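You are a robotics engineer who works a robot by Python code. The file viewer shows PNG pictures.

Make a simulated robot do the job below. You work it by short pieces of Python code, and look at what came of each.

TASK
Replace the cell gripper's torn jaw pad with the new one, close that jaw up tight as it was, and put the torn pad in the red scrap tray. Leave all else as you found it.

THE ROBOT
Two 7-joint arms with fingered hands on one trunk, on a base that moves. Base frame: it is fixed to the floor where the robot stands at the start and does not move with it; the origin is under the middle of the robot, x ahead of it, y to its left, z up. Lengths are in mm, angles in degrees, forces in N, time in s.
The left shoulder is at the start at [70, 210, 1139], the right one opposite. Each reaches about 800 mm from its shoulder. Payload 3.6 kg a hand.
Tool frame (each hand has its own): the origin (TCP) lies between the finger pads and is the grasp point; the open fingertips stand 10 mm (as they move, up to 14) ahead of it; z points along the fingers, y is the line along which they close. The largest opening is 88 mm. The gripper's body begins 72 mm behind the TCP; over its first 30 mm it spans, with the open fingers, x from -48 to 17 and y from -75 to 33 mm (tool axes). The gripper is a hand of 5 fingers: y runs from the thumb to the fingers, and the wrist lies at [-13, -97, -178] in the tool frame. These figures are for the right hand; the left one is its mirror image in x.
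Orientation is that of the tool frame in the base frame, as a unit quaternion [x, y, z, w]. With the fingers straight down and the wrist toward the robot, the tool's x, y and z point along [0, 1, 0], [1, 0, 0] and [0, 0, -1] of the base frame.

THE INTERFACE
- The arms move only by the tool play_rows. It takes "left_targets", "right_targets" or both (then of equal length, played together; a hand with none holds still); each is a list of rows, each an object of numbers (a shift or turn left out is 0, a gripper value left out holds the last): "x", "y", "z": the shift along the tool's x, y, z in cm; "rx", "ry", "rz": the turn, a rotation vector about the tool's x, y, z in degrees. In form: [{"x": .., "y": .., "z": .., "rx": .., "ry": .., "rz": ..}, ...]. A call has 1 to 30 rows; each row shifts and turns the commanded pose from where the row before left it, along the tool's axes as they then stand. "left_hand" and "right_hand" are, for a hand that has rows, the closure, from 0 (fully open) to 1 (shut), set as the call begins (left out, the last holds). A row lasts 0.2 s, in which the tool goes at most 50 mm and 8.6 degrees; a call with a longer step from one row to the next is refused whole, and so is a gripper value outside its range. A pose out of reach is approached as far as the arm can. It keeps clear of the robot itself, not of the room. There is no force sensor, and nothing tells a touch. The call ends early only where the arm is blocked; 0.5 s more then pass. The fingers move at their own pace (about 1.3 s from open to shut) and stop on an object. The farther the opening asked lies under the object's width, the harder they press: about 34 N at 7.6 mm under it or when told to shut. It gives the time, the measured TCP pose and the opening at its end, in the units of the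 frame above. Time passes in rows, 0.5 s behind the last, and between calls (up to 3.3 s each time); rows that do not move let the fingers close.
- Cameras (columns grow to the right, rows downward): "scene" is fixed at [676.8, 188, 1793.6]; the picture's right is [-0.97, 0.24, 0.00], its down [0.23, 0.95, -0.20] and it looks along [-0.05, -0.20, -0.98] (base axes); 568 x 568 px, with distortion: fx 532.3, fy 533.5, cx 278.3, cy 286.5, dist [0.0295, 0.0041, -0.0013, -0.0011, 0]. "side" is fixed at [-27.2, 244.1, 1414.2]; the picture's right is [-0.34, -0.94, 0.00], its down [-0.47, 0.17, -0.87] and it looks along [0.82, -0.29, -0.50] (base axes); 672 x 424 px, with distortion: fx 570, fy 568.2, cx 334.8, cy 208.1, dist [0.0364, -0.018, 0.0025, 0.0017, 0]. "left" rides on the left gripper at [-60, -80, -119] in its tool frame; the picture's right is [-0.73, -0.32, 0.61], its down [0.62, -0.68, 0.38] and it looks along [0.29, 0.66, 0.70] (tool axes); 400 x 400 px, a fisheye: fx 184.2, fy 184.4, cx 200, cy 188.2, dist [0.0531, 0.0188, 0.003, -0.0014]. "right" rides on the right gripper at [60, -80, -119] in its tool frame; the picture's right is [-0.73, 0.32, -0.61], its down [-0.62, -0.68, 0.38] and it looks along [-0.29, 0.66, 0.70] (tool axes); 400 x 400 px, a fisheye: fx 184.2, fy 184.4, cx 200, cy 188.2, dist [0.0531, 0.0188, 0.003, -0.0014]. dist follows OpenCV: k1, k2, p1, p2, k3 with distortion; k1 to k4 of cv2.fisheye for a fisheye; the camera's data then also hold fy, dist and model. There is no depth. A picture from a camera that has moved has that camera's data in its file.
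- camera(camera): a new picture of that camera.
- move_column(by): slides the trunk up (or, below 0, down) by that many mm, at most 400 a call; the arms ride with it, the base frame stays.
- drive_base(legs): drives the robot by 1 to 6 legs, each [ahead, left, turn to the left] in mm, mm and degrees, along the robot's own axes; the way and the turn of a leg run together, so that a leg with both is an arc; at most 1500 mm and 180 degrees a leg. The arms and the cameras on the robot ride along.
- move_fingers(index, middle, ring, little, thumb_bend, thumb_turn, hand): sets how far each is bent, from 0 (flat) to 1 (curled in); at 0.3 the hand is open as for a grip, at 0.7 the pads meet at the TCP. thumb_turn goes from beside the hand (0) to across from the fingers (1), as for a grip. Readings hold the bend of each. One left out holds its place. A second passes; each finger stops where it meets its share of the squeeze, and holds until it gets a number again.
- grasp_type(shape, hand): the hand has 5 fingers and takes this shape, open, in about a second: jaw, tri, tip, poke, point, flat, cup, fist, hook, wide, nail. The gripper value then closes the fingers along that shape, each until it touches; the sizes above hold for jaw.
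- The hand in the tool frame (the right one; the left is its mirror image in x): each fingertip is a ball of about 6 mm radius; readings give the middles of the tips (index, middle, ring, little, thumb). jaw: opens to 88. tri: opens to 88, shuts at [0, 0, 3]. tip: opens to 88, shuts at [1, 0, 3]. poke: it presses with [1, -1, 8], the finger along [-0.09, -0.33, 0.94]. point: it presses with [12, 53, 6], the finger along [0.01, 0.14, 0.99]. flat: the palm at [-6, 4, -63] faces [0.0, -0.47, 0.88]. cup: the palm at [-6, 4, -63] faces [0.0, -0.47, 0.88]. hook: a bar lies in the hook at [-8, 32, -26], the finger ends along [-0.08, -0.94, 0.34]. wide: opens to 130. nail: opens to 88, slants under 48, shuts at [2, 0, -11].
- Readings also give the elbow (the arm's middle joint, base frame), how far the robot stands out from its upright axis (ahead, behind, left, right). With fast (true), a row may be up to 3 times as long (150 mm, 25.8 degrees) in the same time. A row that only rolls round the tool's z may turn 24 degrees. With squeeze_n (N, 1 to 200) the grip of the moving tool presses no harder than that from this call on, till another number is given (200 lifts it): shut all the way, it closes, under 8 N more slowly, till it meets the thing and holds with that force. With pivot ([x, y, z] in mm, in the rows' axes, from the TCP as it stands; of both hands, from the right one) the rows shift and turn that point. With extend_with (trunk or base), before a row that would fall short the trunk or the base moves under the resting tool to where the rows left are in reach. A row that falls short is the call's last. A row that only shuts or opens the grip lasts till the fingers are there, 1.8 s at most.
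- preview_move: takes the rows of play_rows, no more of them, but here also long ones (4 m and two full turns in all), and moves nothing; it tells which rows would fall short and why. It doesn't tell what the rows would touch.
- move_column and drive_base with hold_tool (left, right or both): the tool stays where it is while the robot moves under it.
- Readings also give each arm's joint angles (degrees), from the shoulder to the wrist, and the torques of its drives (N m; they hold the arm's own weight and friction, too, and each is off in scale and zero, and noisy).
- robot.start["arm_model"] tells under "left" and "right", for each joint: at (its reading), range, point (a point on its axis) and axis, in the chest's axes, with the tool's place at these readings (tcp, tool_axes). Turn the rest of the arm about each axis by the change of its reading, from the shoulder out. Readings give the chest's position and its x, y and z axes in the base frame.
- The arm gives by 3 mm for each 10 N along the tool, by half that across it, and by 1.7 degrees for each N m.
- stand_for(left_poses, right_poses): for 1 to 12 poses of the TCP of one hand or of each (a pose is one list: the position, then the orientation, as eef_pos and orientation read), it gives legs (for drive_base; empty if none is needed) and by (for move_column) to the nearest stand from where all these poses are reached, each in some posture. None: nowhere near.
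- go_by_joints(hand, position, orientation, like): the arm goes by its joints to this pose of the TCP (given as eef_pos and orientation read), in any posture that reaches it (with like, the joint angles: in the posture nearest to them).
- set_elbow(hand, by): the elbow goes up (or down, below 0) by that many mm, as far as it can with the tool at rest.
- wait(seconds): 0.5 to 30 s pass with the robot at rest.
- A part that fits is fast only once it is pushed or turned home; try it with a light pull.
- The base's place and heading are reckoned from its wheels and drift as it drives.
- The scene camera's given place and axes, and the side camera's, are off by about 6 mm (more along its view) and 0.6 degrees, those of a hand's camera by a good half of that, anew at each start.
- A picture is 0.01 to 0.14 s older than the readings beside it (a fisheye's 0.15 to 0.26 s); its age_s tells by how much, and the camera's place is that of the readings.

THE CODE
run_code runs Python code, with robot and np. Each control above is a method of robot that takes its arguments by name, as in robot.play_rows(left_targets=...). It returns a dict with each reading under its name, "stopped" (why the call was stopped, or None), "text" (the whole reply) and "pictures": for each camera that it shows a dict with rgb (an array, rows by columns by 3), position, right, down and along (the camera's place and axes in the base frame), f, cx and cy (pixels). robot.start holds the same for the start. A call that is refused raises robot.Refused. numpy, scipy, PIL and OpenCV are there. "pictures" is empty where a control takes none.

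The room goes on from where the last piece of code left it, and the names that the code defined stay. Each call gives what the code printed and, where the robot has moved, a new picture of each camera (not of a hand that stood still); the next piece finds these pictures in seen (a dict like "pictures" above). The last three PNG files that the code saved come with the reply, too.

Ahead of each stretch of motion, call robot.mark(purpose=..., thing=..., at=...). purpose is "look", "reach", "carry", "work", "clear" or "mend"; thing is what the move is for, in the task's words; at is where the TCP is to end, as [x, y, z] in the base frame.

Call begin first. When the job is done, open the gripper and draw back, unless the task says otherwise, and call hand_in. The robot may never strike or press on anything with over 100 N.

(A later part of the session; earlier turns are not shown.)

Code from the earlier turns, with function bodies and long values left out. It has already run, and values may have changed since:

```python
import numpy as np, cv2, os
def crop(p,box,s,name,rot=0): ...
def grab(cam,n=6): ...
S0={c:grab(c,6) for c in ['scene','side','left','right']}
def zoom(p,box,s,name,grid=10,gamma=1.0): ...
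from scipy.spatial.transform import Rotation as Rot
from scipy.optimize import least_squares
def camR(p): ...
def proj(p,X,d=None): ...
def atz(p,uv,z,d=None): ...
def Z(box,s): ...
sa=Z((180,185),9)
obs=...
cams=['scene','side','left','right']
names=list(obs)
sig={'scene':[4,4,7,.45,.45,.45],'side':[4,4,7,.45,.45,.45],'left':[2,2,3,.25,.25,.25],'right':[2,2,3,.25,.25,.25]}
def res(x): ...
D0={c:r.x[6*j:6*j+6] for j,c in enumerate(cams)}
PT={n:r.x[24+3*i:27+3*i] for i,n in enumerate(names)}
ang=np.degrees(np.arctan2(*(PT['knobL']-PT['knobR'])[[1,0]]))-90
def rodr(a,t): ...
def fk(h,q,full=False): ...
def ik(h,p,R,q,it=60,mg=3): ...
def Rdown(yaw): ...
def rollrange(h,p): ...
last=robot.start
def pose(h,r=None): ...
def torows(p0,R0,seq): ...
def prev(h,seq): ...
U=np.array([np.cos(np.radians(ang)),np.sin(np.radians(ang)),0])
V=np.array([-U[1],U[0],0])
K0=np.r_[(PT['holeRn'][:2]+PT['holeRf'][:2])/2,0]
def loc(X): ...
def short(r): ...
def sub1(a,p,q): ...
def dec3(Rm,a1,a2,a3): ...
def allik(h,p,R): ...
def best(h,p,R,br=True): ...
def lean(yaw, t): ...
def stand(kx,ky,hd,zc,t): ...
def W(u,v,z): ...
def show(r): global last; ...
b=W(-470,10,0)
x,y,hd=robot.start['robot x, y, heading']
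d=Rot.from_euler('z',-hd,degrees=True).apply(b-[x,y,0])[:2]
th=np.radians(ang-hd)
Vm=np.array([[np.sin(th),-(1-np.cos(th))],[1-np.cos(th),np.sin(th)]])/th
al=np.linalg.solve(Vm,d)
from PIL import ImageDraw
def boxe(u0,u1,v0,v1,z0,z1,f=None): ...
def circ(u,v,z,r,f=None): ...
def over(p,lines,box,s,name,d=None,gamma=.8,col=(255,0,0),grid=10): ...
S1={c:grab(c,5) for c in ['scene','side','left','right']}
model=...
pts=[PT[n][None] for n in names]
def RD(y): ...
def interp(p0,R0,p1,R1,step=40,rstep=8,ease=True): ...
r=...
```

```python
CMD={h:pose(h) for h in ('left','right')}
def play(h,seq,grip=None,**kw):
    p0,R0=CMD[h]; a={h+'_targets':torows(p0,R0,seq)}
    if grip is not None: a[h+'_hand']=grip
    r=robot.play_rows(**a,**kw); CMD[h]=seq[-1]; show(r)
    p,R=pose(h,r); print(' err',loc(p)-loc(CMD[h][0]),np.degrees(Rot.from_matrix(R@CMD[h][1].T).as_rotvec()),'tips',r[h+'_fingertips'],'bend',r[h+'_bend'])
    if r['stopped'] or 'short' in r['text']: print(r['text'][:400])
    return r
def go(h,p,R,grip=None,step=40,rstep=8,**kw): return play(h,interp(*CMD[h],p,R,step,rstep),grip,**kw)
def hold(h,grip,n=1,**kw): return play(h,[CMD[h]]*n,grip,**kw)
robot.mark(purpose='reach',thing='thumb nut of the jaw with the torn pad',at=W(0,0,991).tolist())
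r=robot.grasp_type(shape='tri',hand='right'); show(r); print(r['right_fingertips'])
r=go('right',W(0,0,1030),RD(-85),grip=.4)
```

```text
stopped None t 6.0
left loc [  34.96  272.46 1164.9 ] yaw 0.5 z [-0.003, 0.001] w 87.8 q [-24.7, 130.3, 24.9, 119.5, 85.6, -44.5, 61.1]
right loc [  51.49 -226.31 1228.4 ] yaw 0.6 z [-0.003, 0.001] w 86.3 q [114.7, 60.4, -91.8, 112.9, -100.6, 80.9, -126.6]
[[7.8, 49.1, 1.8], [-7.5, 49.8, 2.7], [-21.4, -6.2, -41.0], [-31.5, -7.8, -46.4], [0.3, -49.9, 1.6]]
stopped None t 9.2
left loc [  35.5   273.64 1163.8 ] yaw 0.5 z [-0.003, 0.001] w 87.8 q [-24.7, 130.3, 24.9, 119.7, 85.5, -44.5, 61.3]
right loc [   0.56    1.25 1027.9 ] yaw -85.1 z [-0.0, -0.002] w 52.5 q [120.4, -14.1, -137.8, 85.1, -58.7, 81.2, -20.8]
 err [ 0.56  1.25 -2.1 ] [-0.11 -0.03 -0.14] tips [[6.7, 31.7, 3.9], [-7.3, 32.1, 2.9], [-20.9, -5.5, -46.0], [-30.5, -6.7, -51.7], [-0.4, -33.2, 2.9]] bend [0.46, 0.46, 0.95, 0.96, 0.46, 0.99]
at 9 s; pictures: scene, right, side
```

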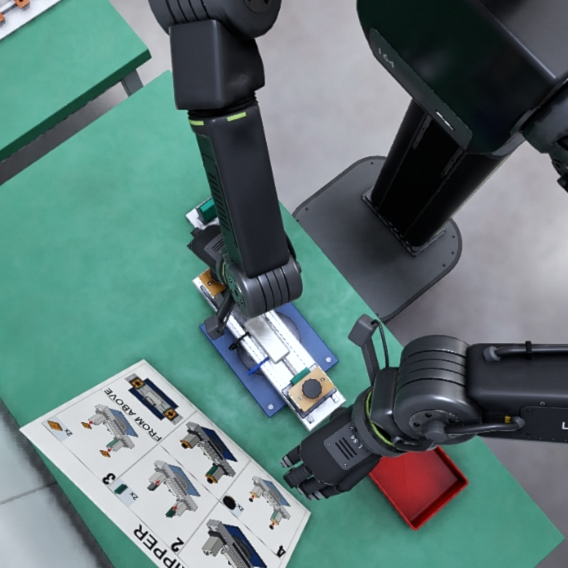

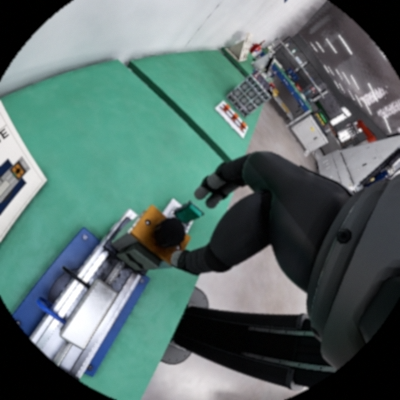

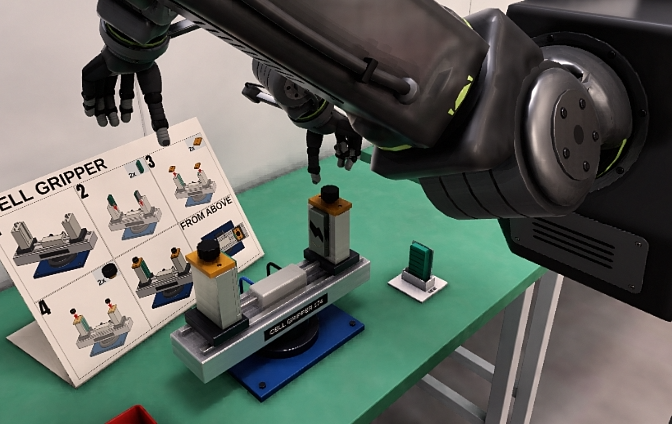

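```python
def tipsW(h,r=None):
    r=r or last; p,R=pose(h,r); return np.array([p+R@np.array(t) for t in r[h+'_fingertips']])
def ball(pic,c,rad=6):
    a=c-np.array(pic['position']); a/=np.linalg.norm(a); e=np.cross(a,[0,0.3,1]); e/=np.linalg.norm(e); f=np.cross(a,e)
    return np.array([c+rad*(np.cos(t)*e+np.sin(t)*f) for t in np.linspace(0,2*np.pi,25)])
def tipl(pic,h,idx=(0,1,4),r=None): return [ball(pic,tipsW(h,r)[i]) for i in idx]
S2={c:grab(c,5) for c in ['scene','side','right']}; R2=last
model=boxe(-30,30,-20,19.5,967,975)+circ(0,0,995.5,14.3)+circ(0,0,981,14.3)+boxe(-32,32,-13,20,877,967)+boxe(-17,17,20,30,886,963)+circ(22.25,0,975,3)+circ(-22.25,0,975,3)
over(S2['right'],model+tipl(S2['right'],'right'),(105,170,235,290),9,'a.png',D0['right'],gamma=.6)
zoom(S2['right'],(105,170,235,290),9,'b.png',gamma=.6)
over(S2['side'],tipl(S2['side'],'right'),(295,140,375,220),11,'c.png',D0['side'])
```

```text
at 9 s; pictures: a.png, b.png, c.png
```

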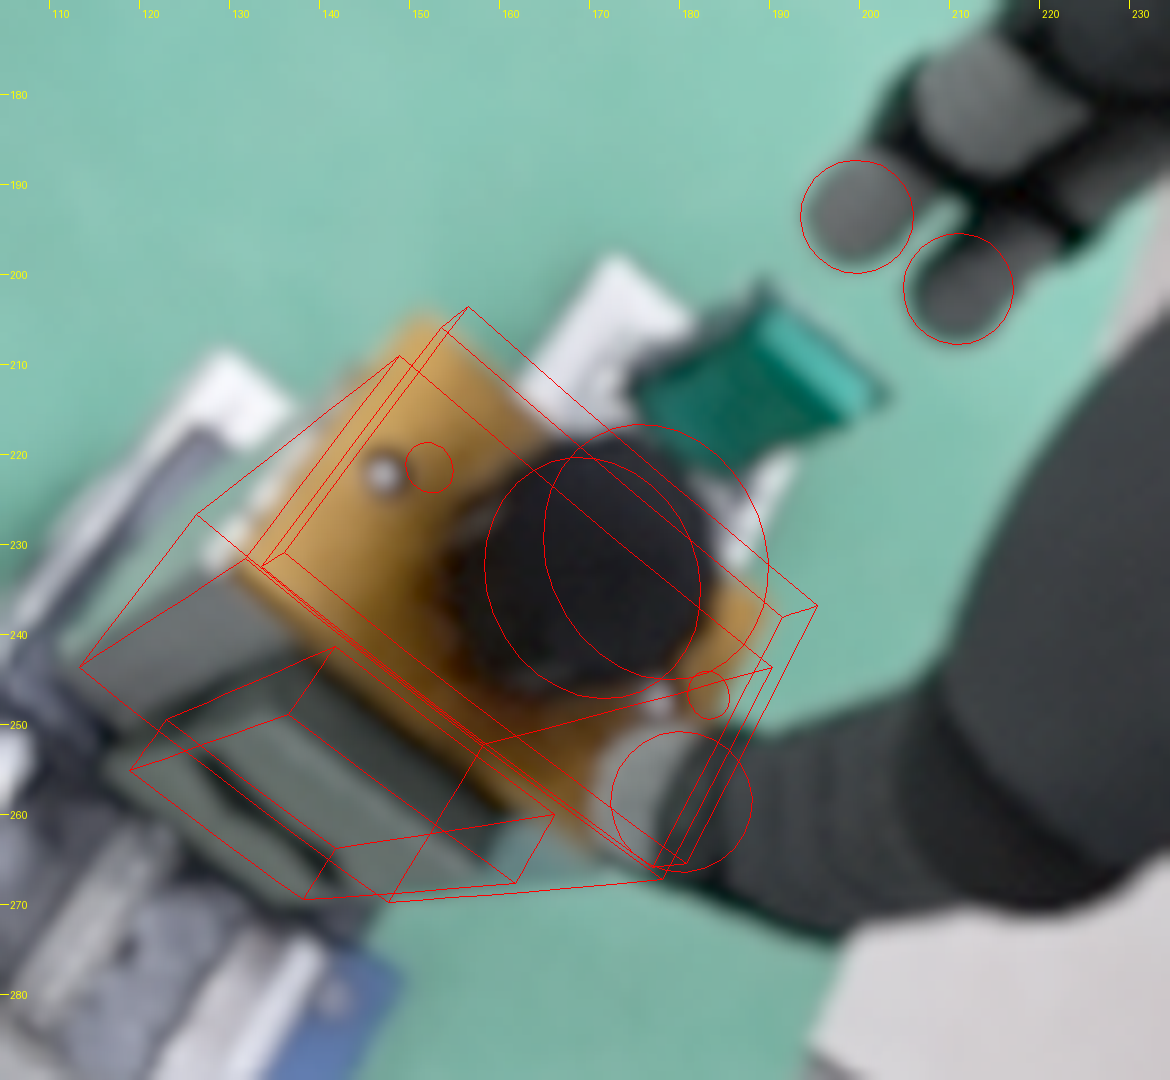

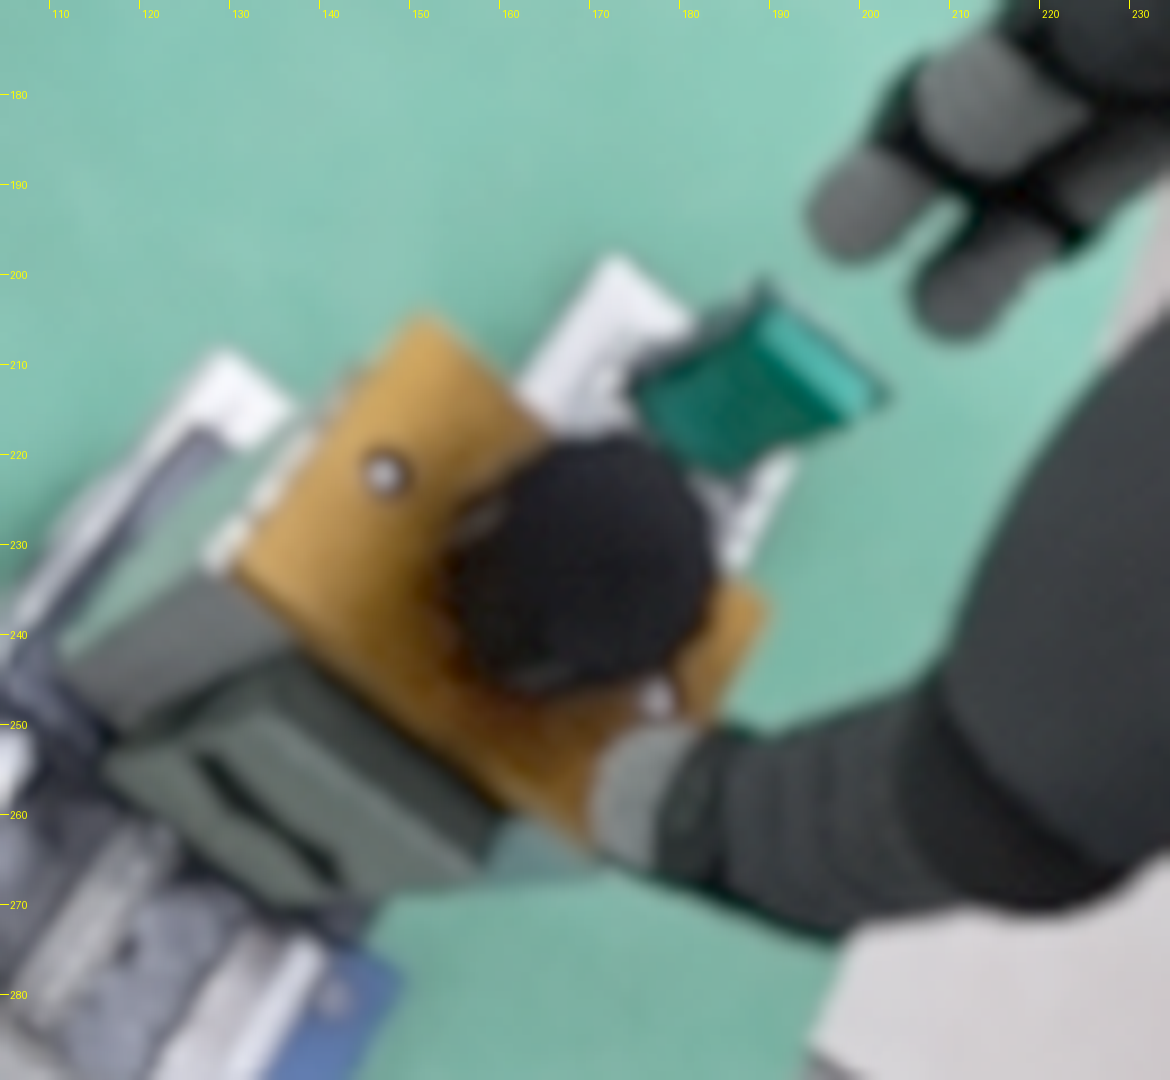

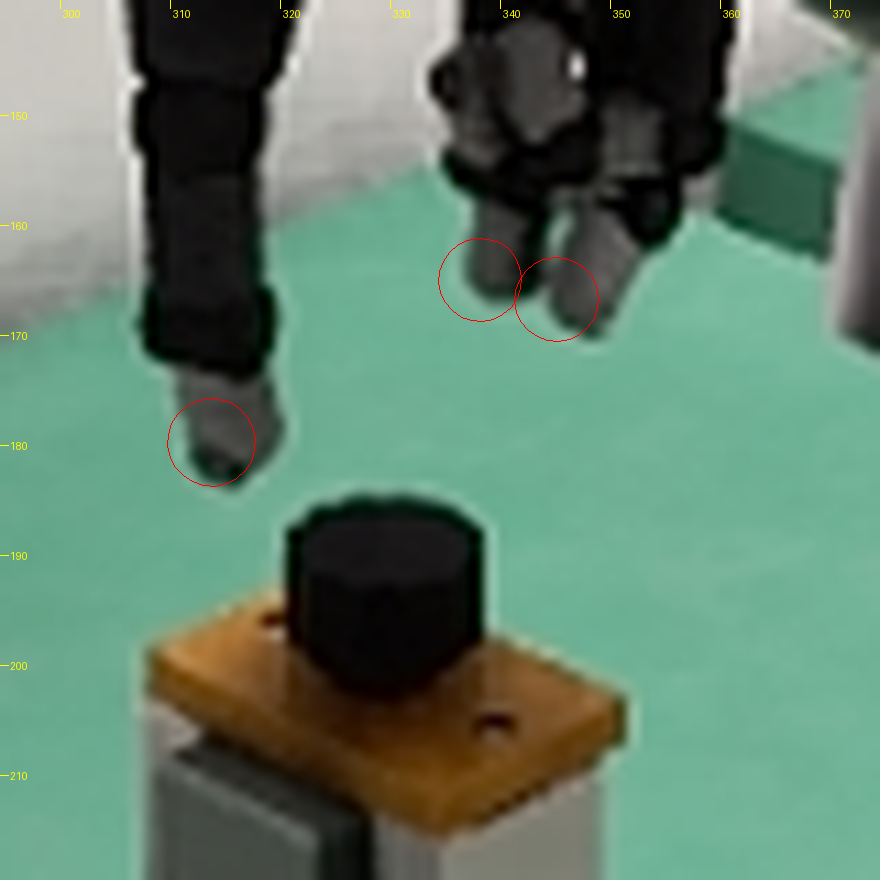

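```python
MP={'holeRf':(22.25,0,975),'holeRn':(-22.25,0,975),'cap_bf':(30,-20,975),'cap_ff':(30,19.5,975),'cap_bn':(-30,-20,975),'cap_fn':(-30,19.5,975),
'railRf':(40.5,-56.8,850.5),'railRn':(-40.5,-56.8,850.5),'boltRf':(70,17.5,778.5),'boltRn':(-70,17.5,778.5),'blueRf':(84.3,3.2,773.5),'blueRn':(-84.3,3.2,773.5),
'boltLf':(70,206,777.5),'boltLn':(-70.3,206,777.5),'hold_bf':(-29.6,-195.5,768.8),'hold_bn':(-109.2,-196.6,768.6),'hold_ff':(-30,-116.1,769),'hold_fn':(-109.6,-117.2,768.9),'knob':(0,0,995.5)}
over(S2['right'],[W(*a)[None] for a in MP.values()],(0,185,200,385),6,'a.png',D0['right'],gamma=.7)
over(S0['scene'],[W(*a)[None] for a in MP.values()],(175,180,345,420),5,'b.png',D0['scene'],gamma=1)
```

```text
at 9 s; pictures: a.png, b.png
```

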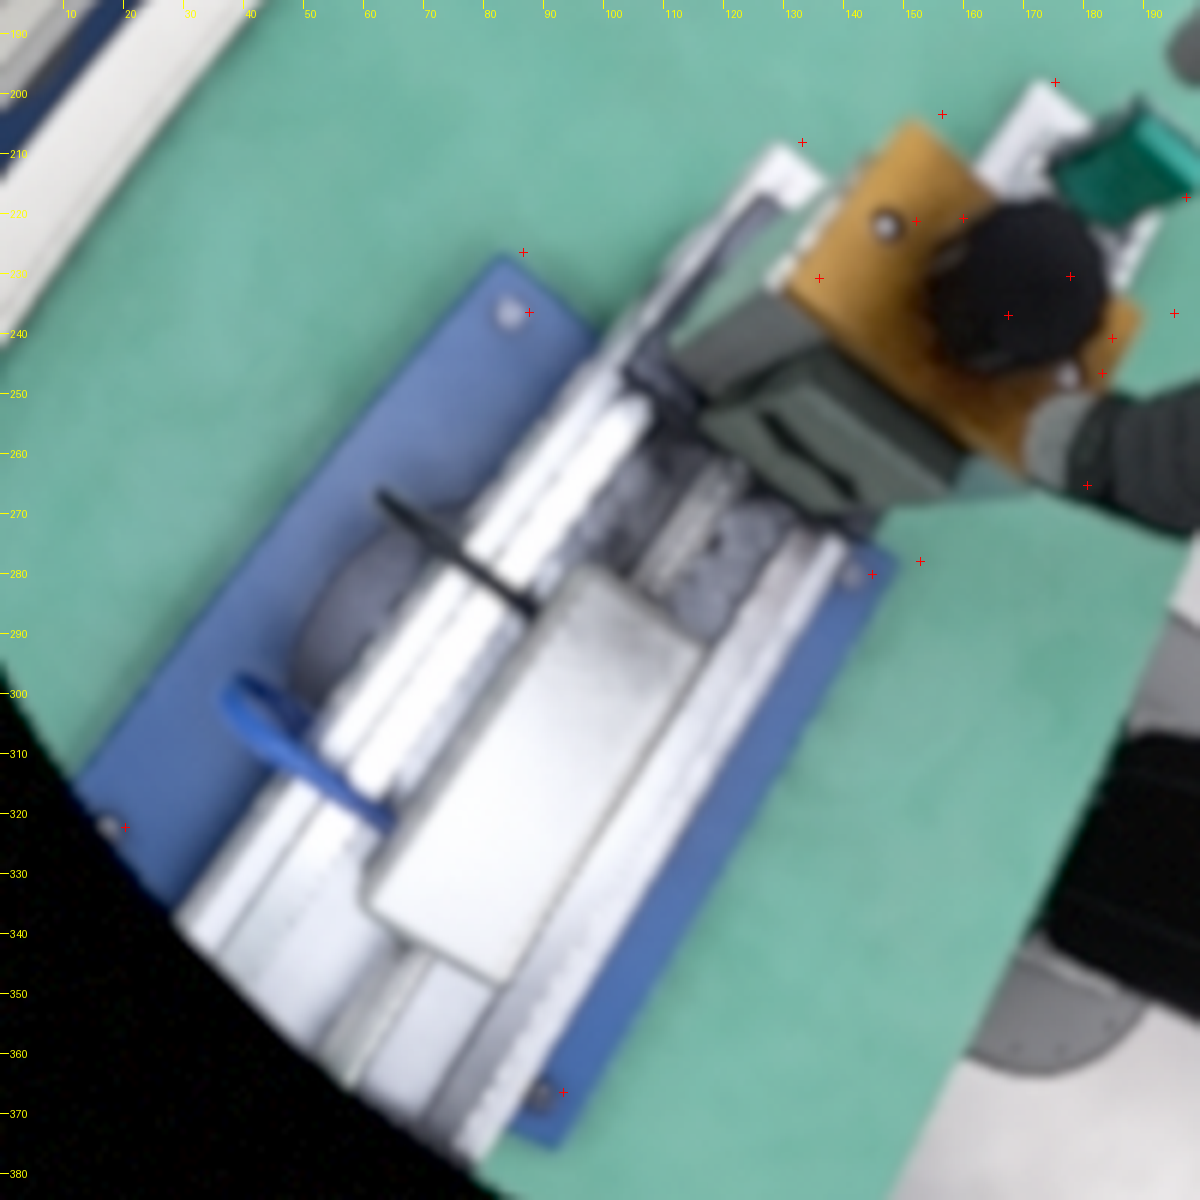

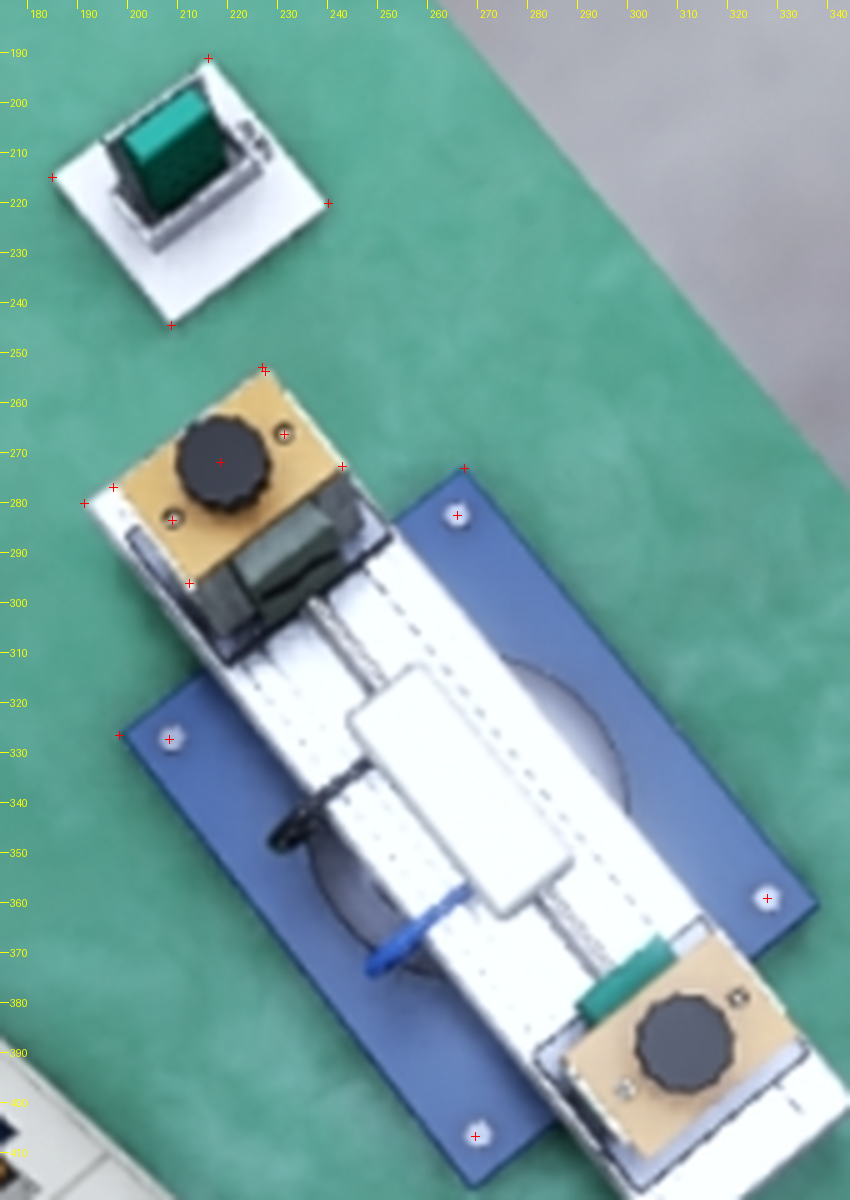

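```python
ren={'knobR':'knob','capR_bn':'cap_bn','capR_fn':'cap_fn','capR_ff':'cap_ff','capR_bf':'cap_bf'}
for n in names:
    if ren.get(n,n) not in MP: MP[ren.get(n,n)]=tuple(loc(PT[n]))
VIEWS=[]
def addview(pic,cam,o,drift=True,tips=None,r=None):
    v=dict(pic=pic,cam=cam,o=o,drift=drift,tips=[])
    if cam in('left','right'):
        v['p'],v['R']=pose(cam,r)
        if tips: v['tips']=[(tipsW(cam,r)[i],uv) for i,uv in tips.items()]
    VIEWS.append(v); return len(VIEWS)-1
for c in cams: addview(S0[c],c,{ren.get(n,n):obs[n][c] for n in names if c in obs[n]},drift=False,r=robot.start)
z5=Z((175,180),5); VIEWS[0]['o'].update({'boltRf':z5(171,738),'boltLf':z5(478,1135),'hold_bf':sa(49,273),'railRf':sa(108,863)})
def fakepose(pic,h):
    Rc=camR(pic); Rc0=camR(S0[h]); p0,R0=pose(h,robot.start)
    R=Rc.T@Rc0@R0; p=np.array(pic['position'])-R@R0.T@(np.array(S0[h]['position'])-p0)
    return {h+'_eef_pos':p,h+'_orientation':Rot.from_matrix(R).as_quat()}
z=Z((270,130),7); addview(S1['left'],'left',{'knobL':z(246,837),'holeLn':z(311,930),'capL_bf':z(113,790),'railLf':z(85,872),'railLn':z(222,1100),'boltLn':z(473,1036),'blueLn':z(462,1097),'boltRf':z(643,397),'blueRf':z(640,349),'cap_ff':z(838,183)},r=fakepose(S1['left'],'left'))
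z=Z((0,150),7); addview(S1['right'],'right',{'knob':z(66,313),'holeRf':z(143,280),'holeRn':z(24,402),'cap_bf':z(218,308),'cap_bn':z(58,478),'boltRf':z(298,356),'boltRn':z(58,626),'railRf':z(373,478),'railRn':z(224,666),'hold_ff':z(399,760),'hold_bf':z(572,880),'hold_bn':z(461,1056),'hold_fn':z(279,936)},r=fakepose(S1['right'],'right'))
z=Z((105,170),9); y=Z((0,185),6)
i2=addview(S2['right'],'right',{'holeRf':z(386,474),'cap_bf':z(424,309),'cap_ff':z(240,560),'cap_bn':z(774,603),'railRf':z(224,345),'hold_bf':z(615,250),'boltRf':y(509,313),'blueRf':y(504,252),'boltRn':y(852,574),'blueRn':y(901,563),'boltLf':y(108,826),'boltLn':y(541,1096)},tips={0:z(854,215),1:z(957,289)},r=R2)
def corr(v,X,e,dr):
    # true world point -> the robot's reading frame of this view
    if v['drift']: X=K0+Rot.from_euler('z',dr[3],degrees=True).apply(X-K0)+dr[:3]
    if 'p' in v: X=v['p']+Rot.from_rotvec(np.radians(e[3:])).apply(X-v['p'])+e[:3]
    return X
def BA(verbose=True):
    global DC,DR,EE,PW
    pn=sorted({n for v in VIEWS for n in v['o']}); X0=np.array([W(*MP[n]) for n in pn]); nv=len(VIEWS)
    def un(x): return x[:24].reshape(4,6),x[24:28],x[28:28+6*nv].reshape(nv,6),X0+x[28+6*nv:].reshape(-1,3)
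    def res(x,rep=False):
        D,dr,E,X=un(x); r=[]
        for k,v in enumerate(VIEWS):
            d=D[cams.index(v['cam'])]; idx=[pn.index(n) for n in v['o']]
            e=proj(v['pic'],corr(v,X[idx],E[k],dr),d)-np.array(list(v['o'].values())); r.append(e.ravel()/.35)
            if rep: print(k,v['cam'],'e',E[k],'rms',np.sqrt((e**2).mean()).round(2),{n:np.round(a,1).tolist() for n,a in zip(v['o'],e) if abs(a).max()>.7})
            for t,uv in v['tips']: r.append((proj(v['pic'],t,d)[0]-uv)/.7)
            r.append(E[k]/[.9,.9,.9,.15,.15,.15])
        r+=[D[j]/sig[c] for j,c in enumerate(cams)]+[dr/[6,6,2,.6],(X-X0).ravel()/1.0]
        return np.concatenate(r)
    s=least_squares(res,np.zeros(28+6*nv+3*len(pn)),loss='soft_l1')
    D,DR,EE,X=un(s.x); DC=dict(zip(cams,D)); PW=dict(zip(pn,X))
    if verbose: res(s.x,True); print(DC); print('drift',DR,'loc',DR[:3]@U,DR[:3]@V)
BA()
print({n:loc(PW[n]).round(1).tolist() for n in ['knob','holeRf','holeRn','cap_bf','cap_ff','cap_bn','cap_fn','newpad']})
print('nut in this view',loc(corr(VIEWS[i2],PW['knob'],EE[i2],DR)),loc(corr(VIEWS[i2],(PW['holeRf']+PW['holeRn'])/2,EE[i2],DR)))
```

```text
0 scene e [ 0. -0. -0.  0. -0. -0.] rms 0.27 {'capL_bn': [-0.1, -1.3]}
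1 side e [ 0.  0. -0. -0.  0. -0.] rms 0.23 {'knob': [-0.1, 0.8]}
2 left e [ 0.31 -0.51 -0.3   0.05 -0.01 -0.06] rms 0.25 {}
3 right e [ 0.06 -0.04  0.   -0.16 -0.07  0.07] rms 0.22 {}
4 left e [-0.35  0.19  0.42 -0.02 -0.    0.02] rms 0.2 {}
5 right e [ 0.11 -2.03  0.01 -0.09 -0.04 -0.01] rms 0.19 {}
6 right e [ 0.27  1.12 -0.7   0.12 -0.12  0.01] rms 0.2 {}
{'scene': array([-0.43,  0.74,  2.87,  0.01, -0.51,  0.15]), 'side': array([ 2.14,  1.56,  8.59,  0.48, -0.01,  0.27]), 'left': array([-0.08,  0.99,  0.71, -0.08,  0.02, -0.12]), 'right': array([ 1.27, -0.04, -0.44, -0.17, -0.09,  0.36])}
drift [ 1.82  3.03 -0.91  0.22] loc 2.9148416443142637 1.9944412925882364
{'knob': [-0.5, -0.2, 995.1], 'holeRf': [21.9, 0.2, 975.1], 'holeRn': [-22.2, -0.3, 975.2], 'cap_bf': [29.8, -20.1, 975.1], 'cap_ff': [29.4, 19.4, 975.1], 'cap_bn': [-29.9, -20.5, 974.5], 'cap_fn': [-30.4, 19.4, 974.3], 'newpad': [-69.9, -153.3, 848.4]}
nut in this view [  3.2    2.72 993.53] [  3.61   2.9  973.56]
at 9 s; pictures: none, as the robot has not moved
```

```python
OFF={'right':np.array([2.8,1.6,0.3]),'left':np.array([2.9,2.0,-0.5])}
def C(h,u,v,z): o=OFF[h]; return W(u+o[0],v+o[1],z+o[2])
r=go('right',C('right',0,0,991),RD(-85),step=20)
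r=hold('right',1.0)
S3={c:grab(c,4) for c in ['side','right']}; R3=last
zoom(S3['right'],(135,160,255,280),8,'a.png',gamma=.55)
zoom(S3['side'],(295,150,375,230),11,'c.png',gamma=.7)
```

```text
stopped None t 10.9
left loc [  35.4   273.91 1163.8 ] yaw 0.5 z [-0.003, 0.001] w 87.8 q [-24.6, 130.3, 25.0, 119.6, 85.7, -44.6, 61.2]
right loc [  2.53   1.22 989.5 ] yaw -85.1 z [0.002, -0.0] w 52.5 q [114.3, -14.6, -138.9, 82.9, -62.8, 79.8, -18.5]
 err [-0.27 -0.38 -1.8 ] [ 0.03 -0.11 -0.14] tips [[6.7, 31.7, 3.9], [-7.3, 32.1, 2.9], [-20.9, -5.5, -46.0], [-30.5, -6.7, -51.7], [-0.4, -33.2, 2.9]] bend [0.46, 0.46, 0.95, 0.96, 0.46, 0.99]
stopped None t 13.9
left loc [  35.63  273.69 1163.7 ] yaw 0.5 z [-0.003, 0.001] w 87.8 q [-24.6, 130.3, 25.0, 119.6, 85.7, -44.6, 61.2]
right loc [  2.22   1.03 989.6 ] yaw -85.1 z [0.002, -0.0] w 16.0 q [114.3, -14.6, -138.9, 83.0, -62.8, 79.9, -18.4]
 err [-0.58 -0.57 -1.7 ] [ 0.03 -0.11 -0.14] tips [[9.4, 14.2, 2.9], [-6.5, 15.7, 3.1], [-20.4, -5.0, -54.0], [-31.2, -5.4, -58.7], [-0.4, -17.0, 2.2]] bend [0.61, 0.61, 1.0, 1.0, 0.59, 1.0]
at 14 s; pictures: scene, right, side, a.png, c.png
```

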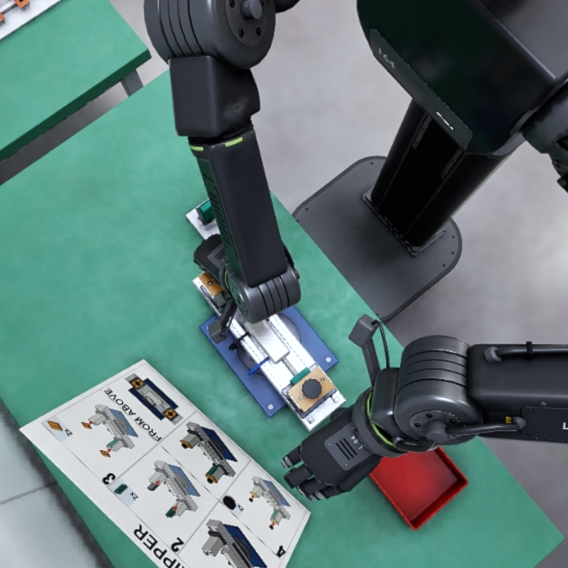

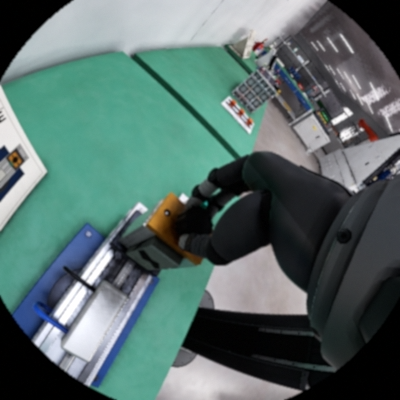

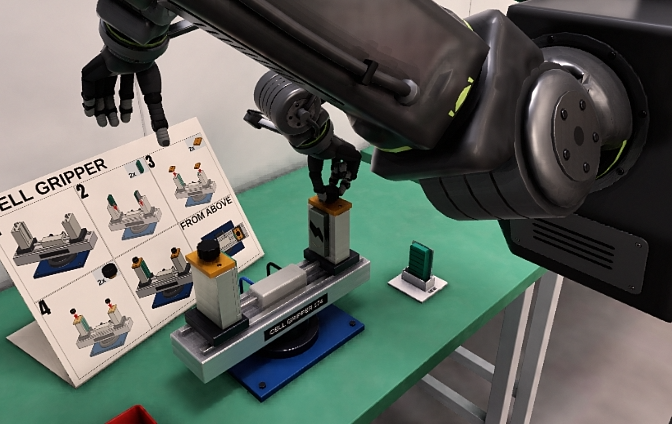

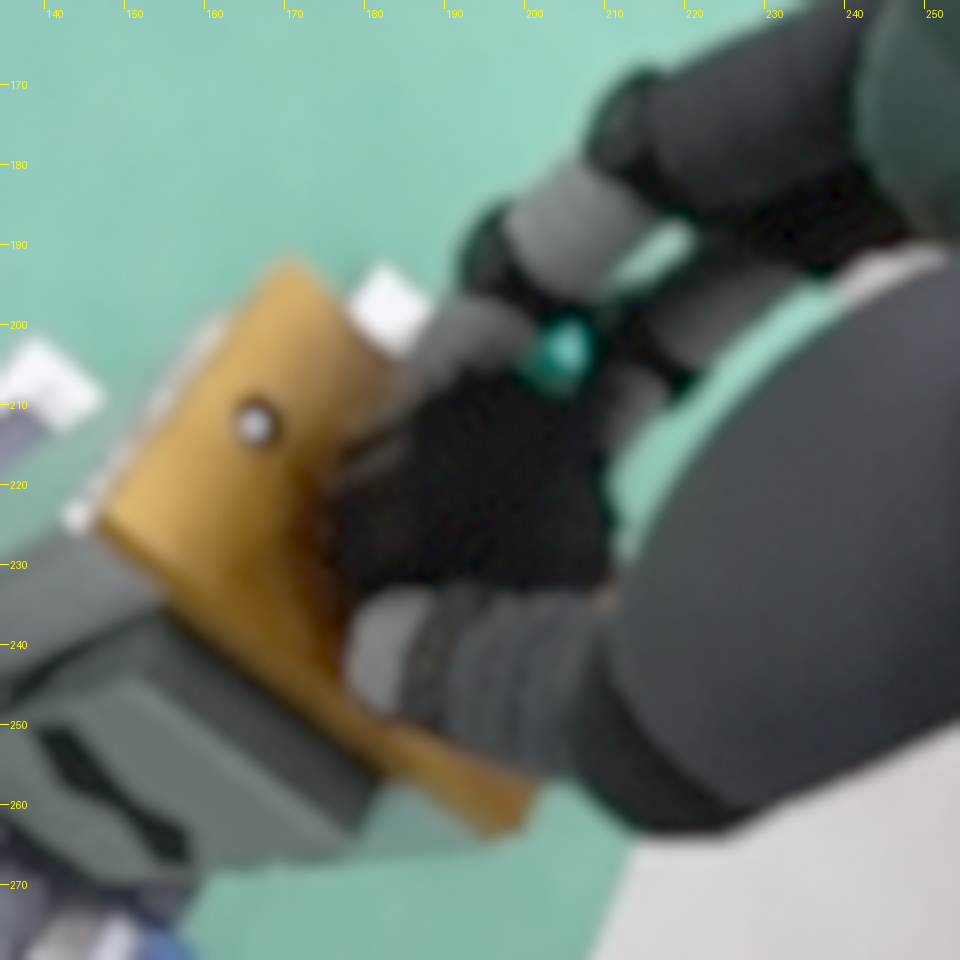

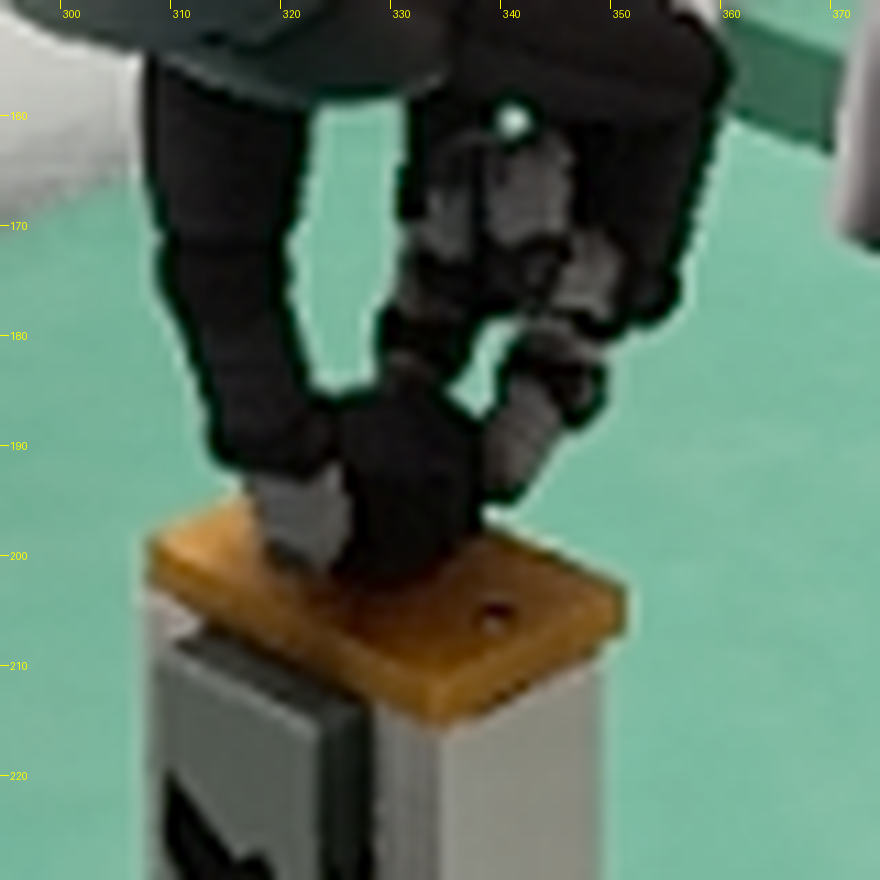

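```python
def roll(h,y0,y1,z0,z1,u=0,v=0,st=20):
    n=int(np.ceil(abs(y1-y0)/st))+1; wt=np.ones(n); wt[0]=wt[-1]=.5; s=np.cumsum(wt)/wt.sum()
    return [(C(h,u,v,z0+(z1-z0)*t),RD(y0+(y1-y0)*t)) for t in s]
robot.mark(purpose='work',thing='thumb nut: unscrew',at=C('right',0,0,991).tolist())
r=play('right',roll('right',-85,65,991,991.6,st=17))
print(r['right_joint torques'])
S4={c:grab(c,4) for c in ['side','right','scene']}; R4=last
zoom(S4['right'],(135,160,255,280),8,'a.png',gamma=.55)
zoom(S4['side'],(295,150,375,230),11,'c.png',gamma=.7)
```

```text
stopped None t 16.5
left loc [  35.47  273.33 1163.8 ] yaw 0.5 z [-0.003, 0.001] w 87.8 q [-24.6, 130.2, 24.8, 119.7, 85.5, -44.4, 61.3]
right loc [  2.85   0.96 990.9 ] yaw 65.0 z [0.004, 0.005] w 15.9 q [110.4, 25.7, -132.6, 109.8, -102.5, 17.4, -152.3]
 err [ 0.05 -0.64 -1.  ] [ 0.34 -0.12 -0.03] tips [[6.9, 16.0, 3.4], [-8.2, 16.3, 2.7], [-21.1, -4.2, -55.6], [-31.2, -5.4, -58.7], [-0.4, -17.0, 2.2]] bend [0.61, 0.61, 1.0, 1.0, 0.6, 1.0]
[12.84, -0.67, 4.7, -2.21, -0.03, -0.78, 0.07]
at 17 s; pictures: scene, right, side, a.png, c.png
```

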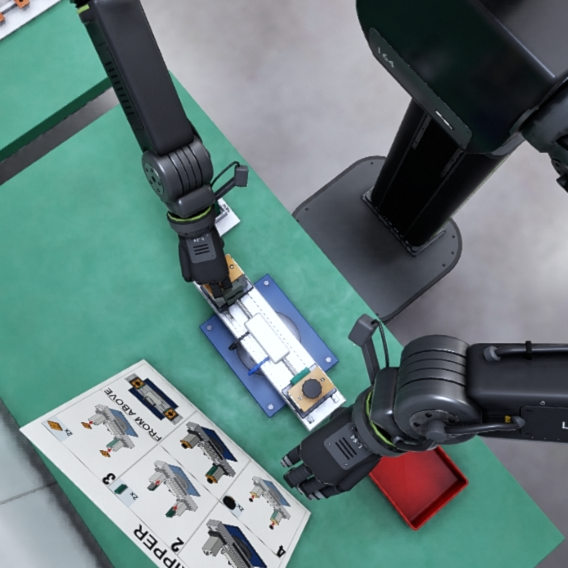

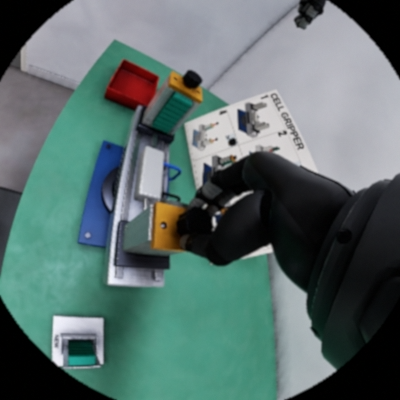

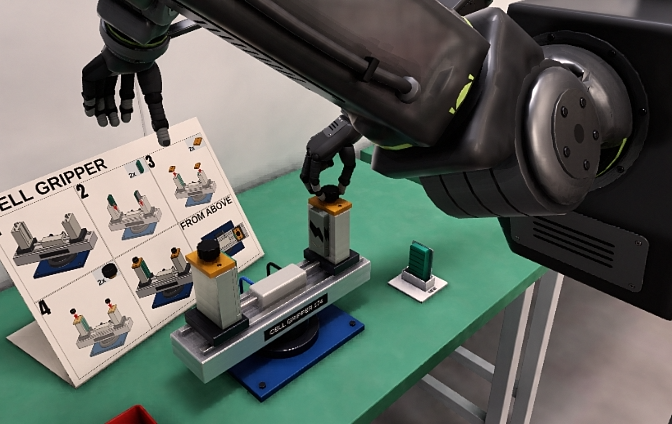

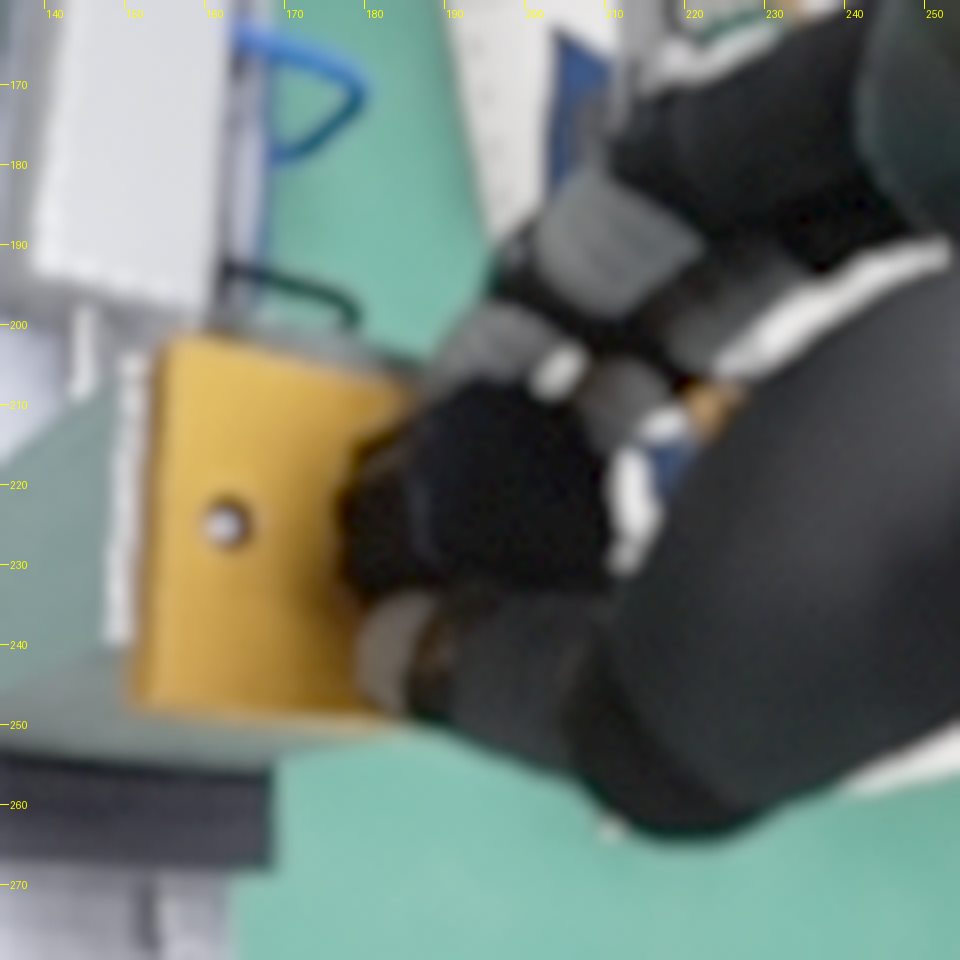

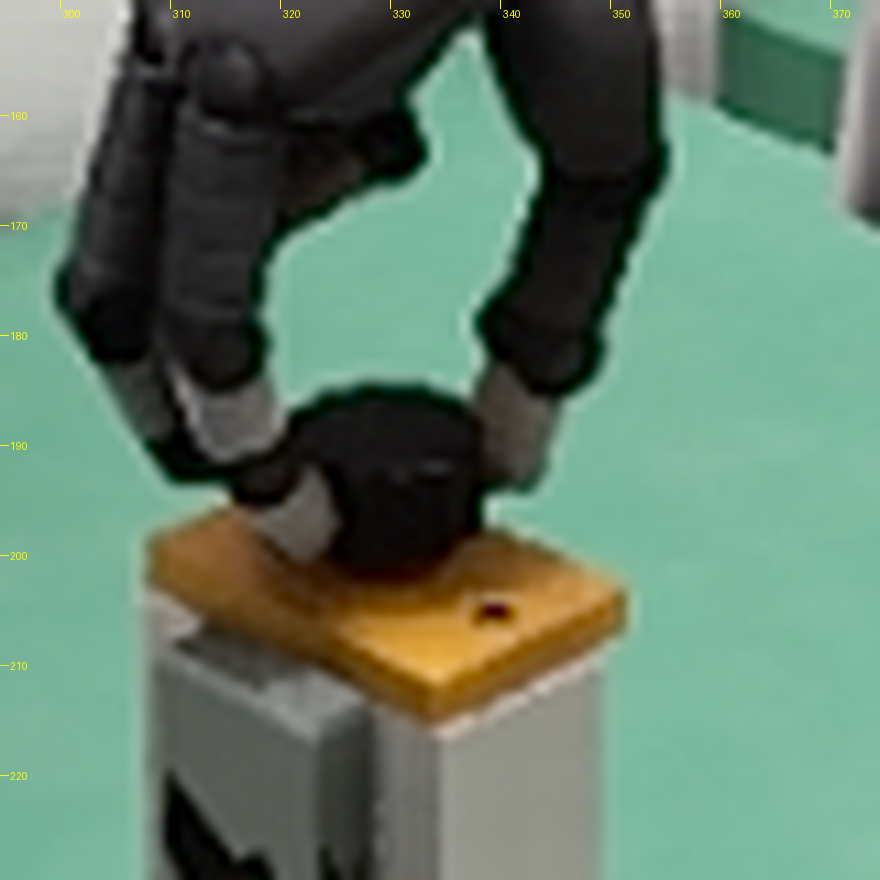

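```python
def nuttop(p,cols=range(326,332),r0=172,r1=190):
    g=(p['rgb'][:,:,1]/255.); out=[]
    for c in cols:
        col=g[r0:r1,c]; j=np.where(col<0.3)[0]
        j=j[0]; bg=np.median(col[max(0,j-6):j-2]); dk=np.median(col[j+2:j+5]) if j+3<len(col) else .1
        th=(bg+dk)/2; k=np.where(col<th)[0][0]
        out.append(r0+k-1+(col[k-1]-th)/(col[k-1]-col[k]))
    return np.mean(out)
pxmm=(proj(S0['side'],W(0,0,995),DC['side'])-proj(S0['side'],W(0,0,996),DC['side']))[0,1]; print(pxmm)
for S in (S0,S1,S4): print(nuttop(S['side'],r0=178))
print(S0['side']['rgb'][178:190,329,1],S4['side']['rgb'][178:190,329,1])
```

```text
0.5640050619362285
184.5679612296618
184.57183504077454
184.3890374179862
[158 158 158 158 157 159 146  58  26  28  27  27] [159 159 157 159 158 163 108  13   8   7   7   8]
at 17 s; pictures: none, as the robot has not moved
```

```python
def stroke(z0,z1,ya=-85,yb=65):
    r=play('right',[CMD['right']]+roll('right',yb,ya,z0,z0,st=23),grip=.5)
    if r['stopped']: return r
    r=play('right',[CMD['right']]+roll('right',ya,yb,z0,z1,st=20),grip=1.0)
    print(r['right_joint torques'])
    return r
r=stroke(991.6,992.4)
S5={c:grab(c,4) for c in ['side','right']}; R5=last
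print((184.57-nuttop(S5['side'],r0=177))/pxmm)
zoom(S5['right'],(135,160,255,280),8,'a.png',gamma=.55)
zoom(S5['side'],(295,150,375,230),11,'c.png',gamma=.7)
```

```text
stopped None t 20.0
left loc [  35.37  273.59 1163.8 ] yaw 0.5 z [-0.003, 0.001] w 87.8 q [-24.8, 130.4, 24.8, 119.7, 85.4, -44.4, 61.5]
right loc [  2.47   1.8  991.6 ] yaw -85.4 z [0.001, -0.004] w 44.0 q [113.7, -14.1, -137.9, 82.8, -63.7, 81.0, -18.0]
 err [-0.33  0.2  -0.3 ] [-0.19 -0.17 -0.36] tips [[7.2, 29.2, 3.8], [-7.1, 28.0, 4.6], [-21.6, -5.1, -47.5], [-30.0, -6.9, -51.3], [0.3, -29.6, 1.6]] bend [0.49, 0.5, 0.95, 0.96, 0.5, 1.0]
stopped None t 23.6
left loc [  35.19  273.45 1163.9 ] yaw 0.5 z [-0.003, 0.001] w 87.8 q [-24.7, 130.3, 24.7, 119.7, 85.3, -44.3, 61.5]
right loc [  2.79   0.11 992.  ] yaw 64.9 z [-0.001, 0.003] w 16.3 q [111.2, 24.9, -133.6, 109.7, -101.6, 16.4, -152.2]
 err [-0.01 -1.49 -0.7 ] [ 0.11  0.11 -0.14] tips [[4.6, 16.4, 3.6], [-9.6, 14.8, 3.3], [-21.3, -3.6, -55.1], [-31.0, -5.3, -59.2], [-1.3, -16.1, 1.7]] bend [0.61, 0.62, 1.0, 1.0, 0.6, 1.0]
[11.8, -0.75, 3.89, -1.73, -0.02, -0.51, -0.04]
0.6631878834453236
at 24 s; pictures: scene, side, a.png, c.png
```

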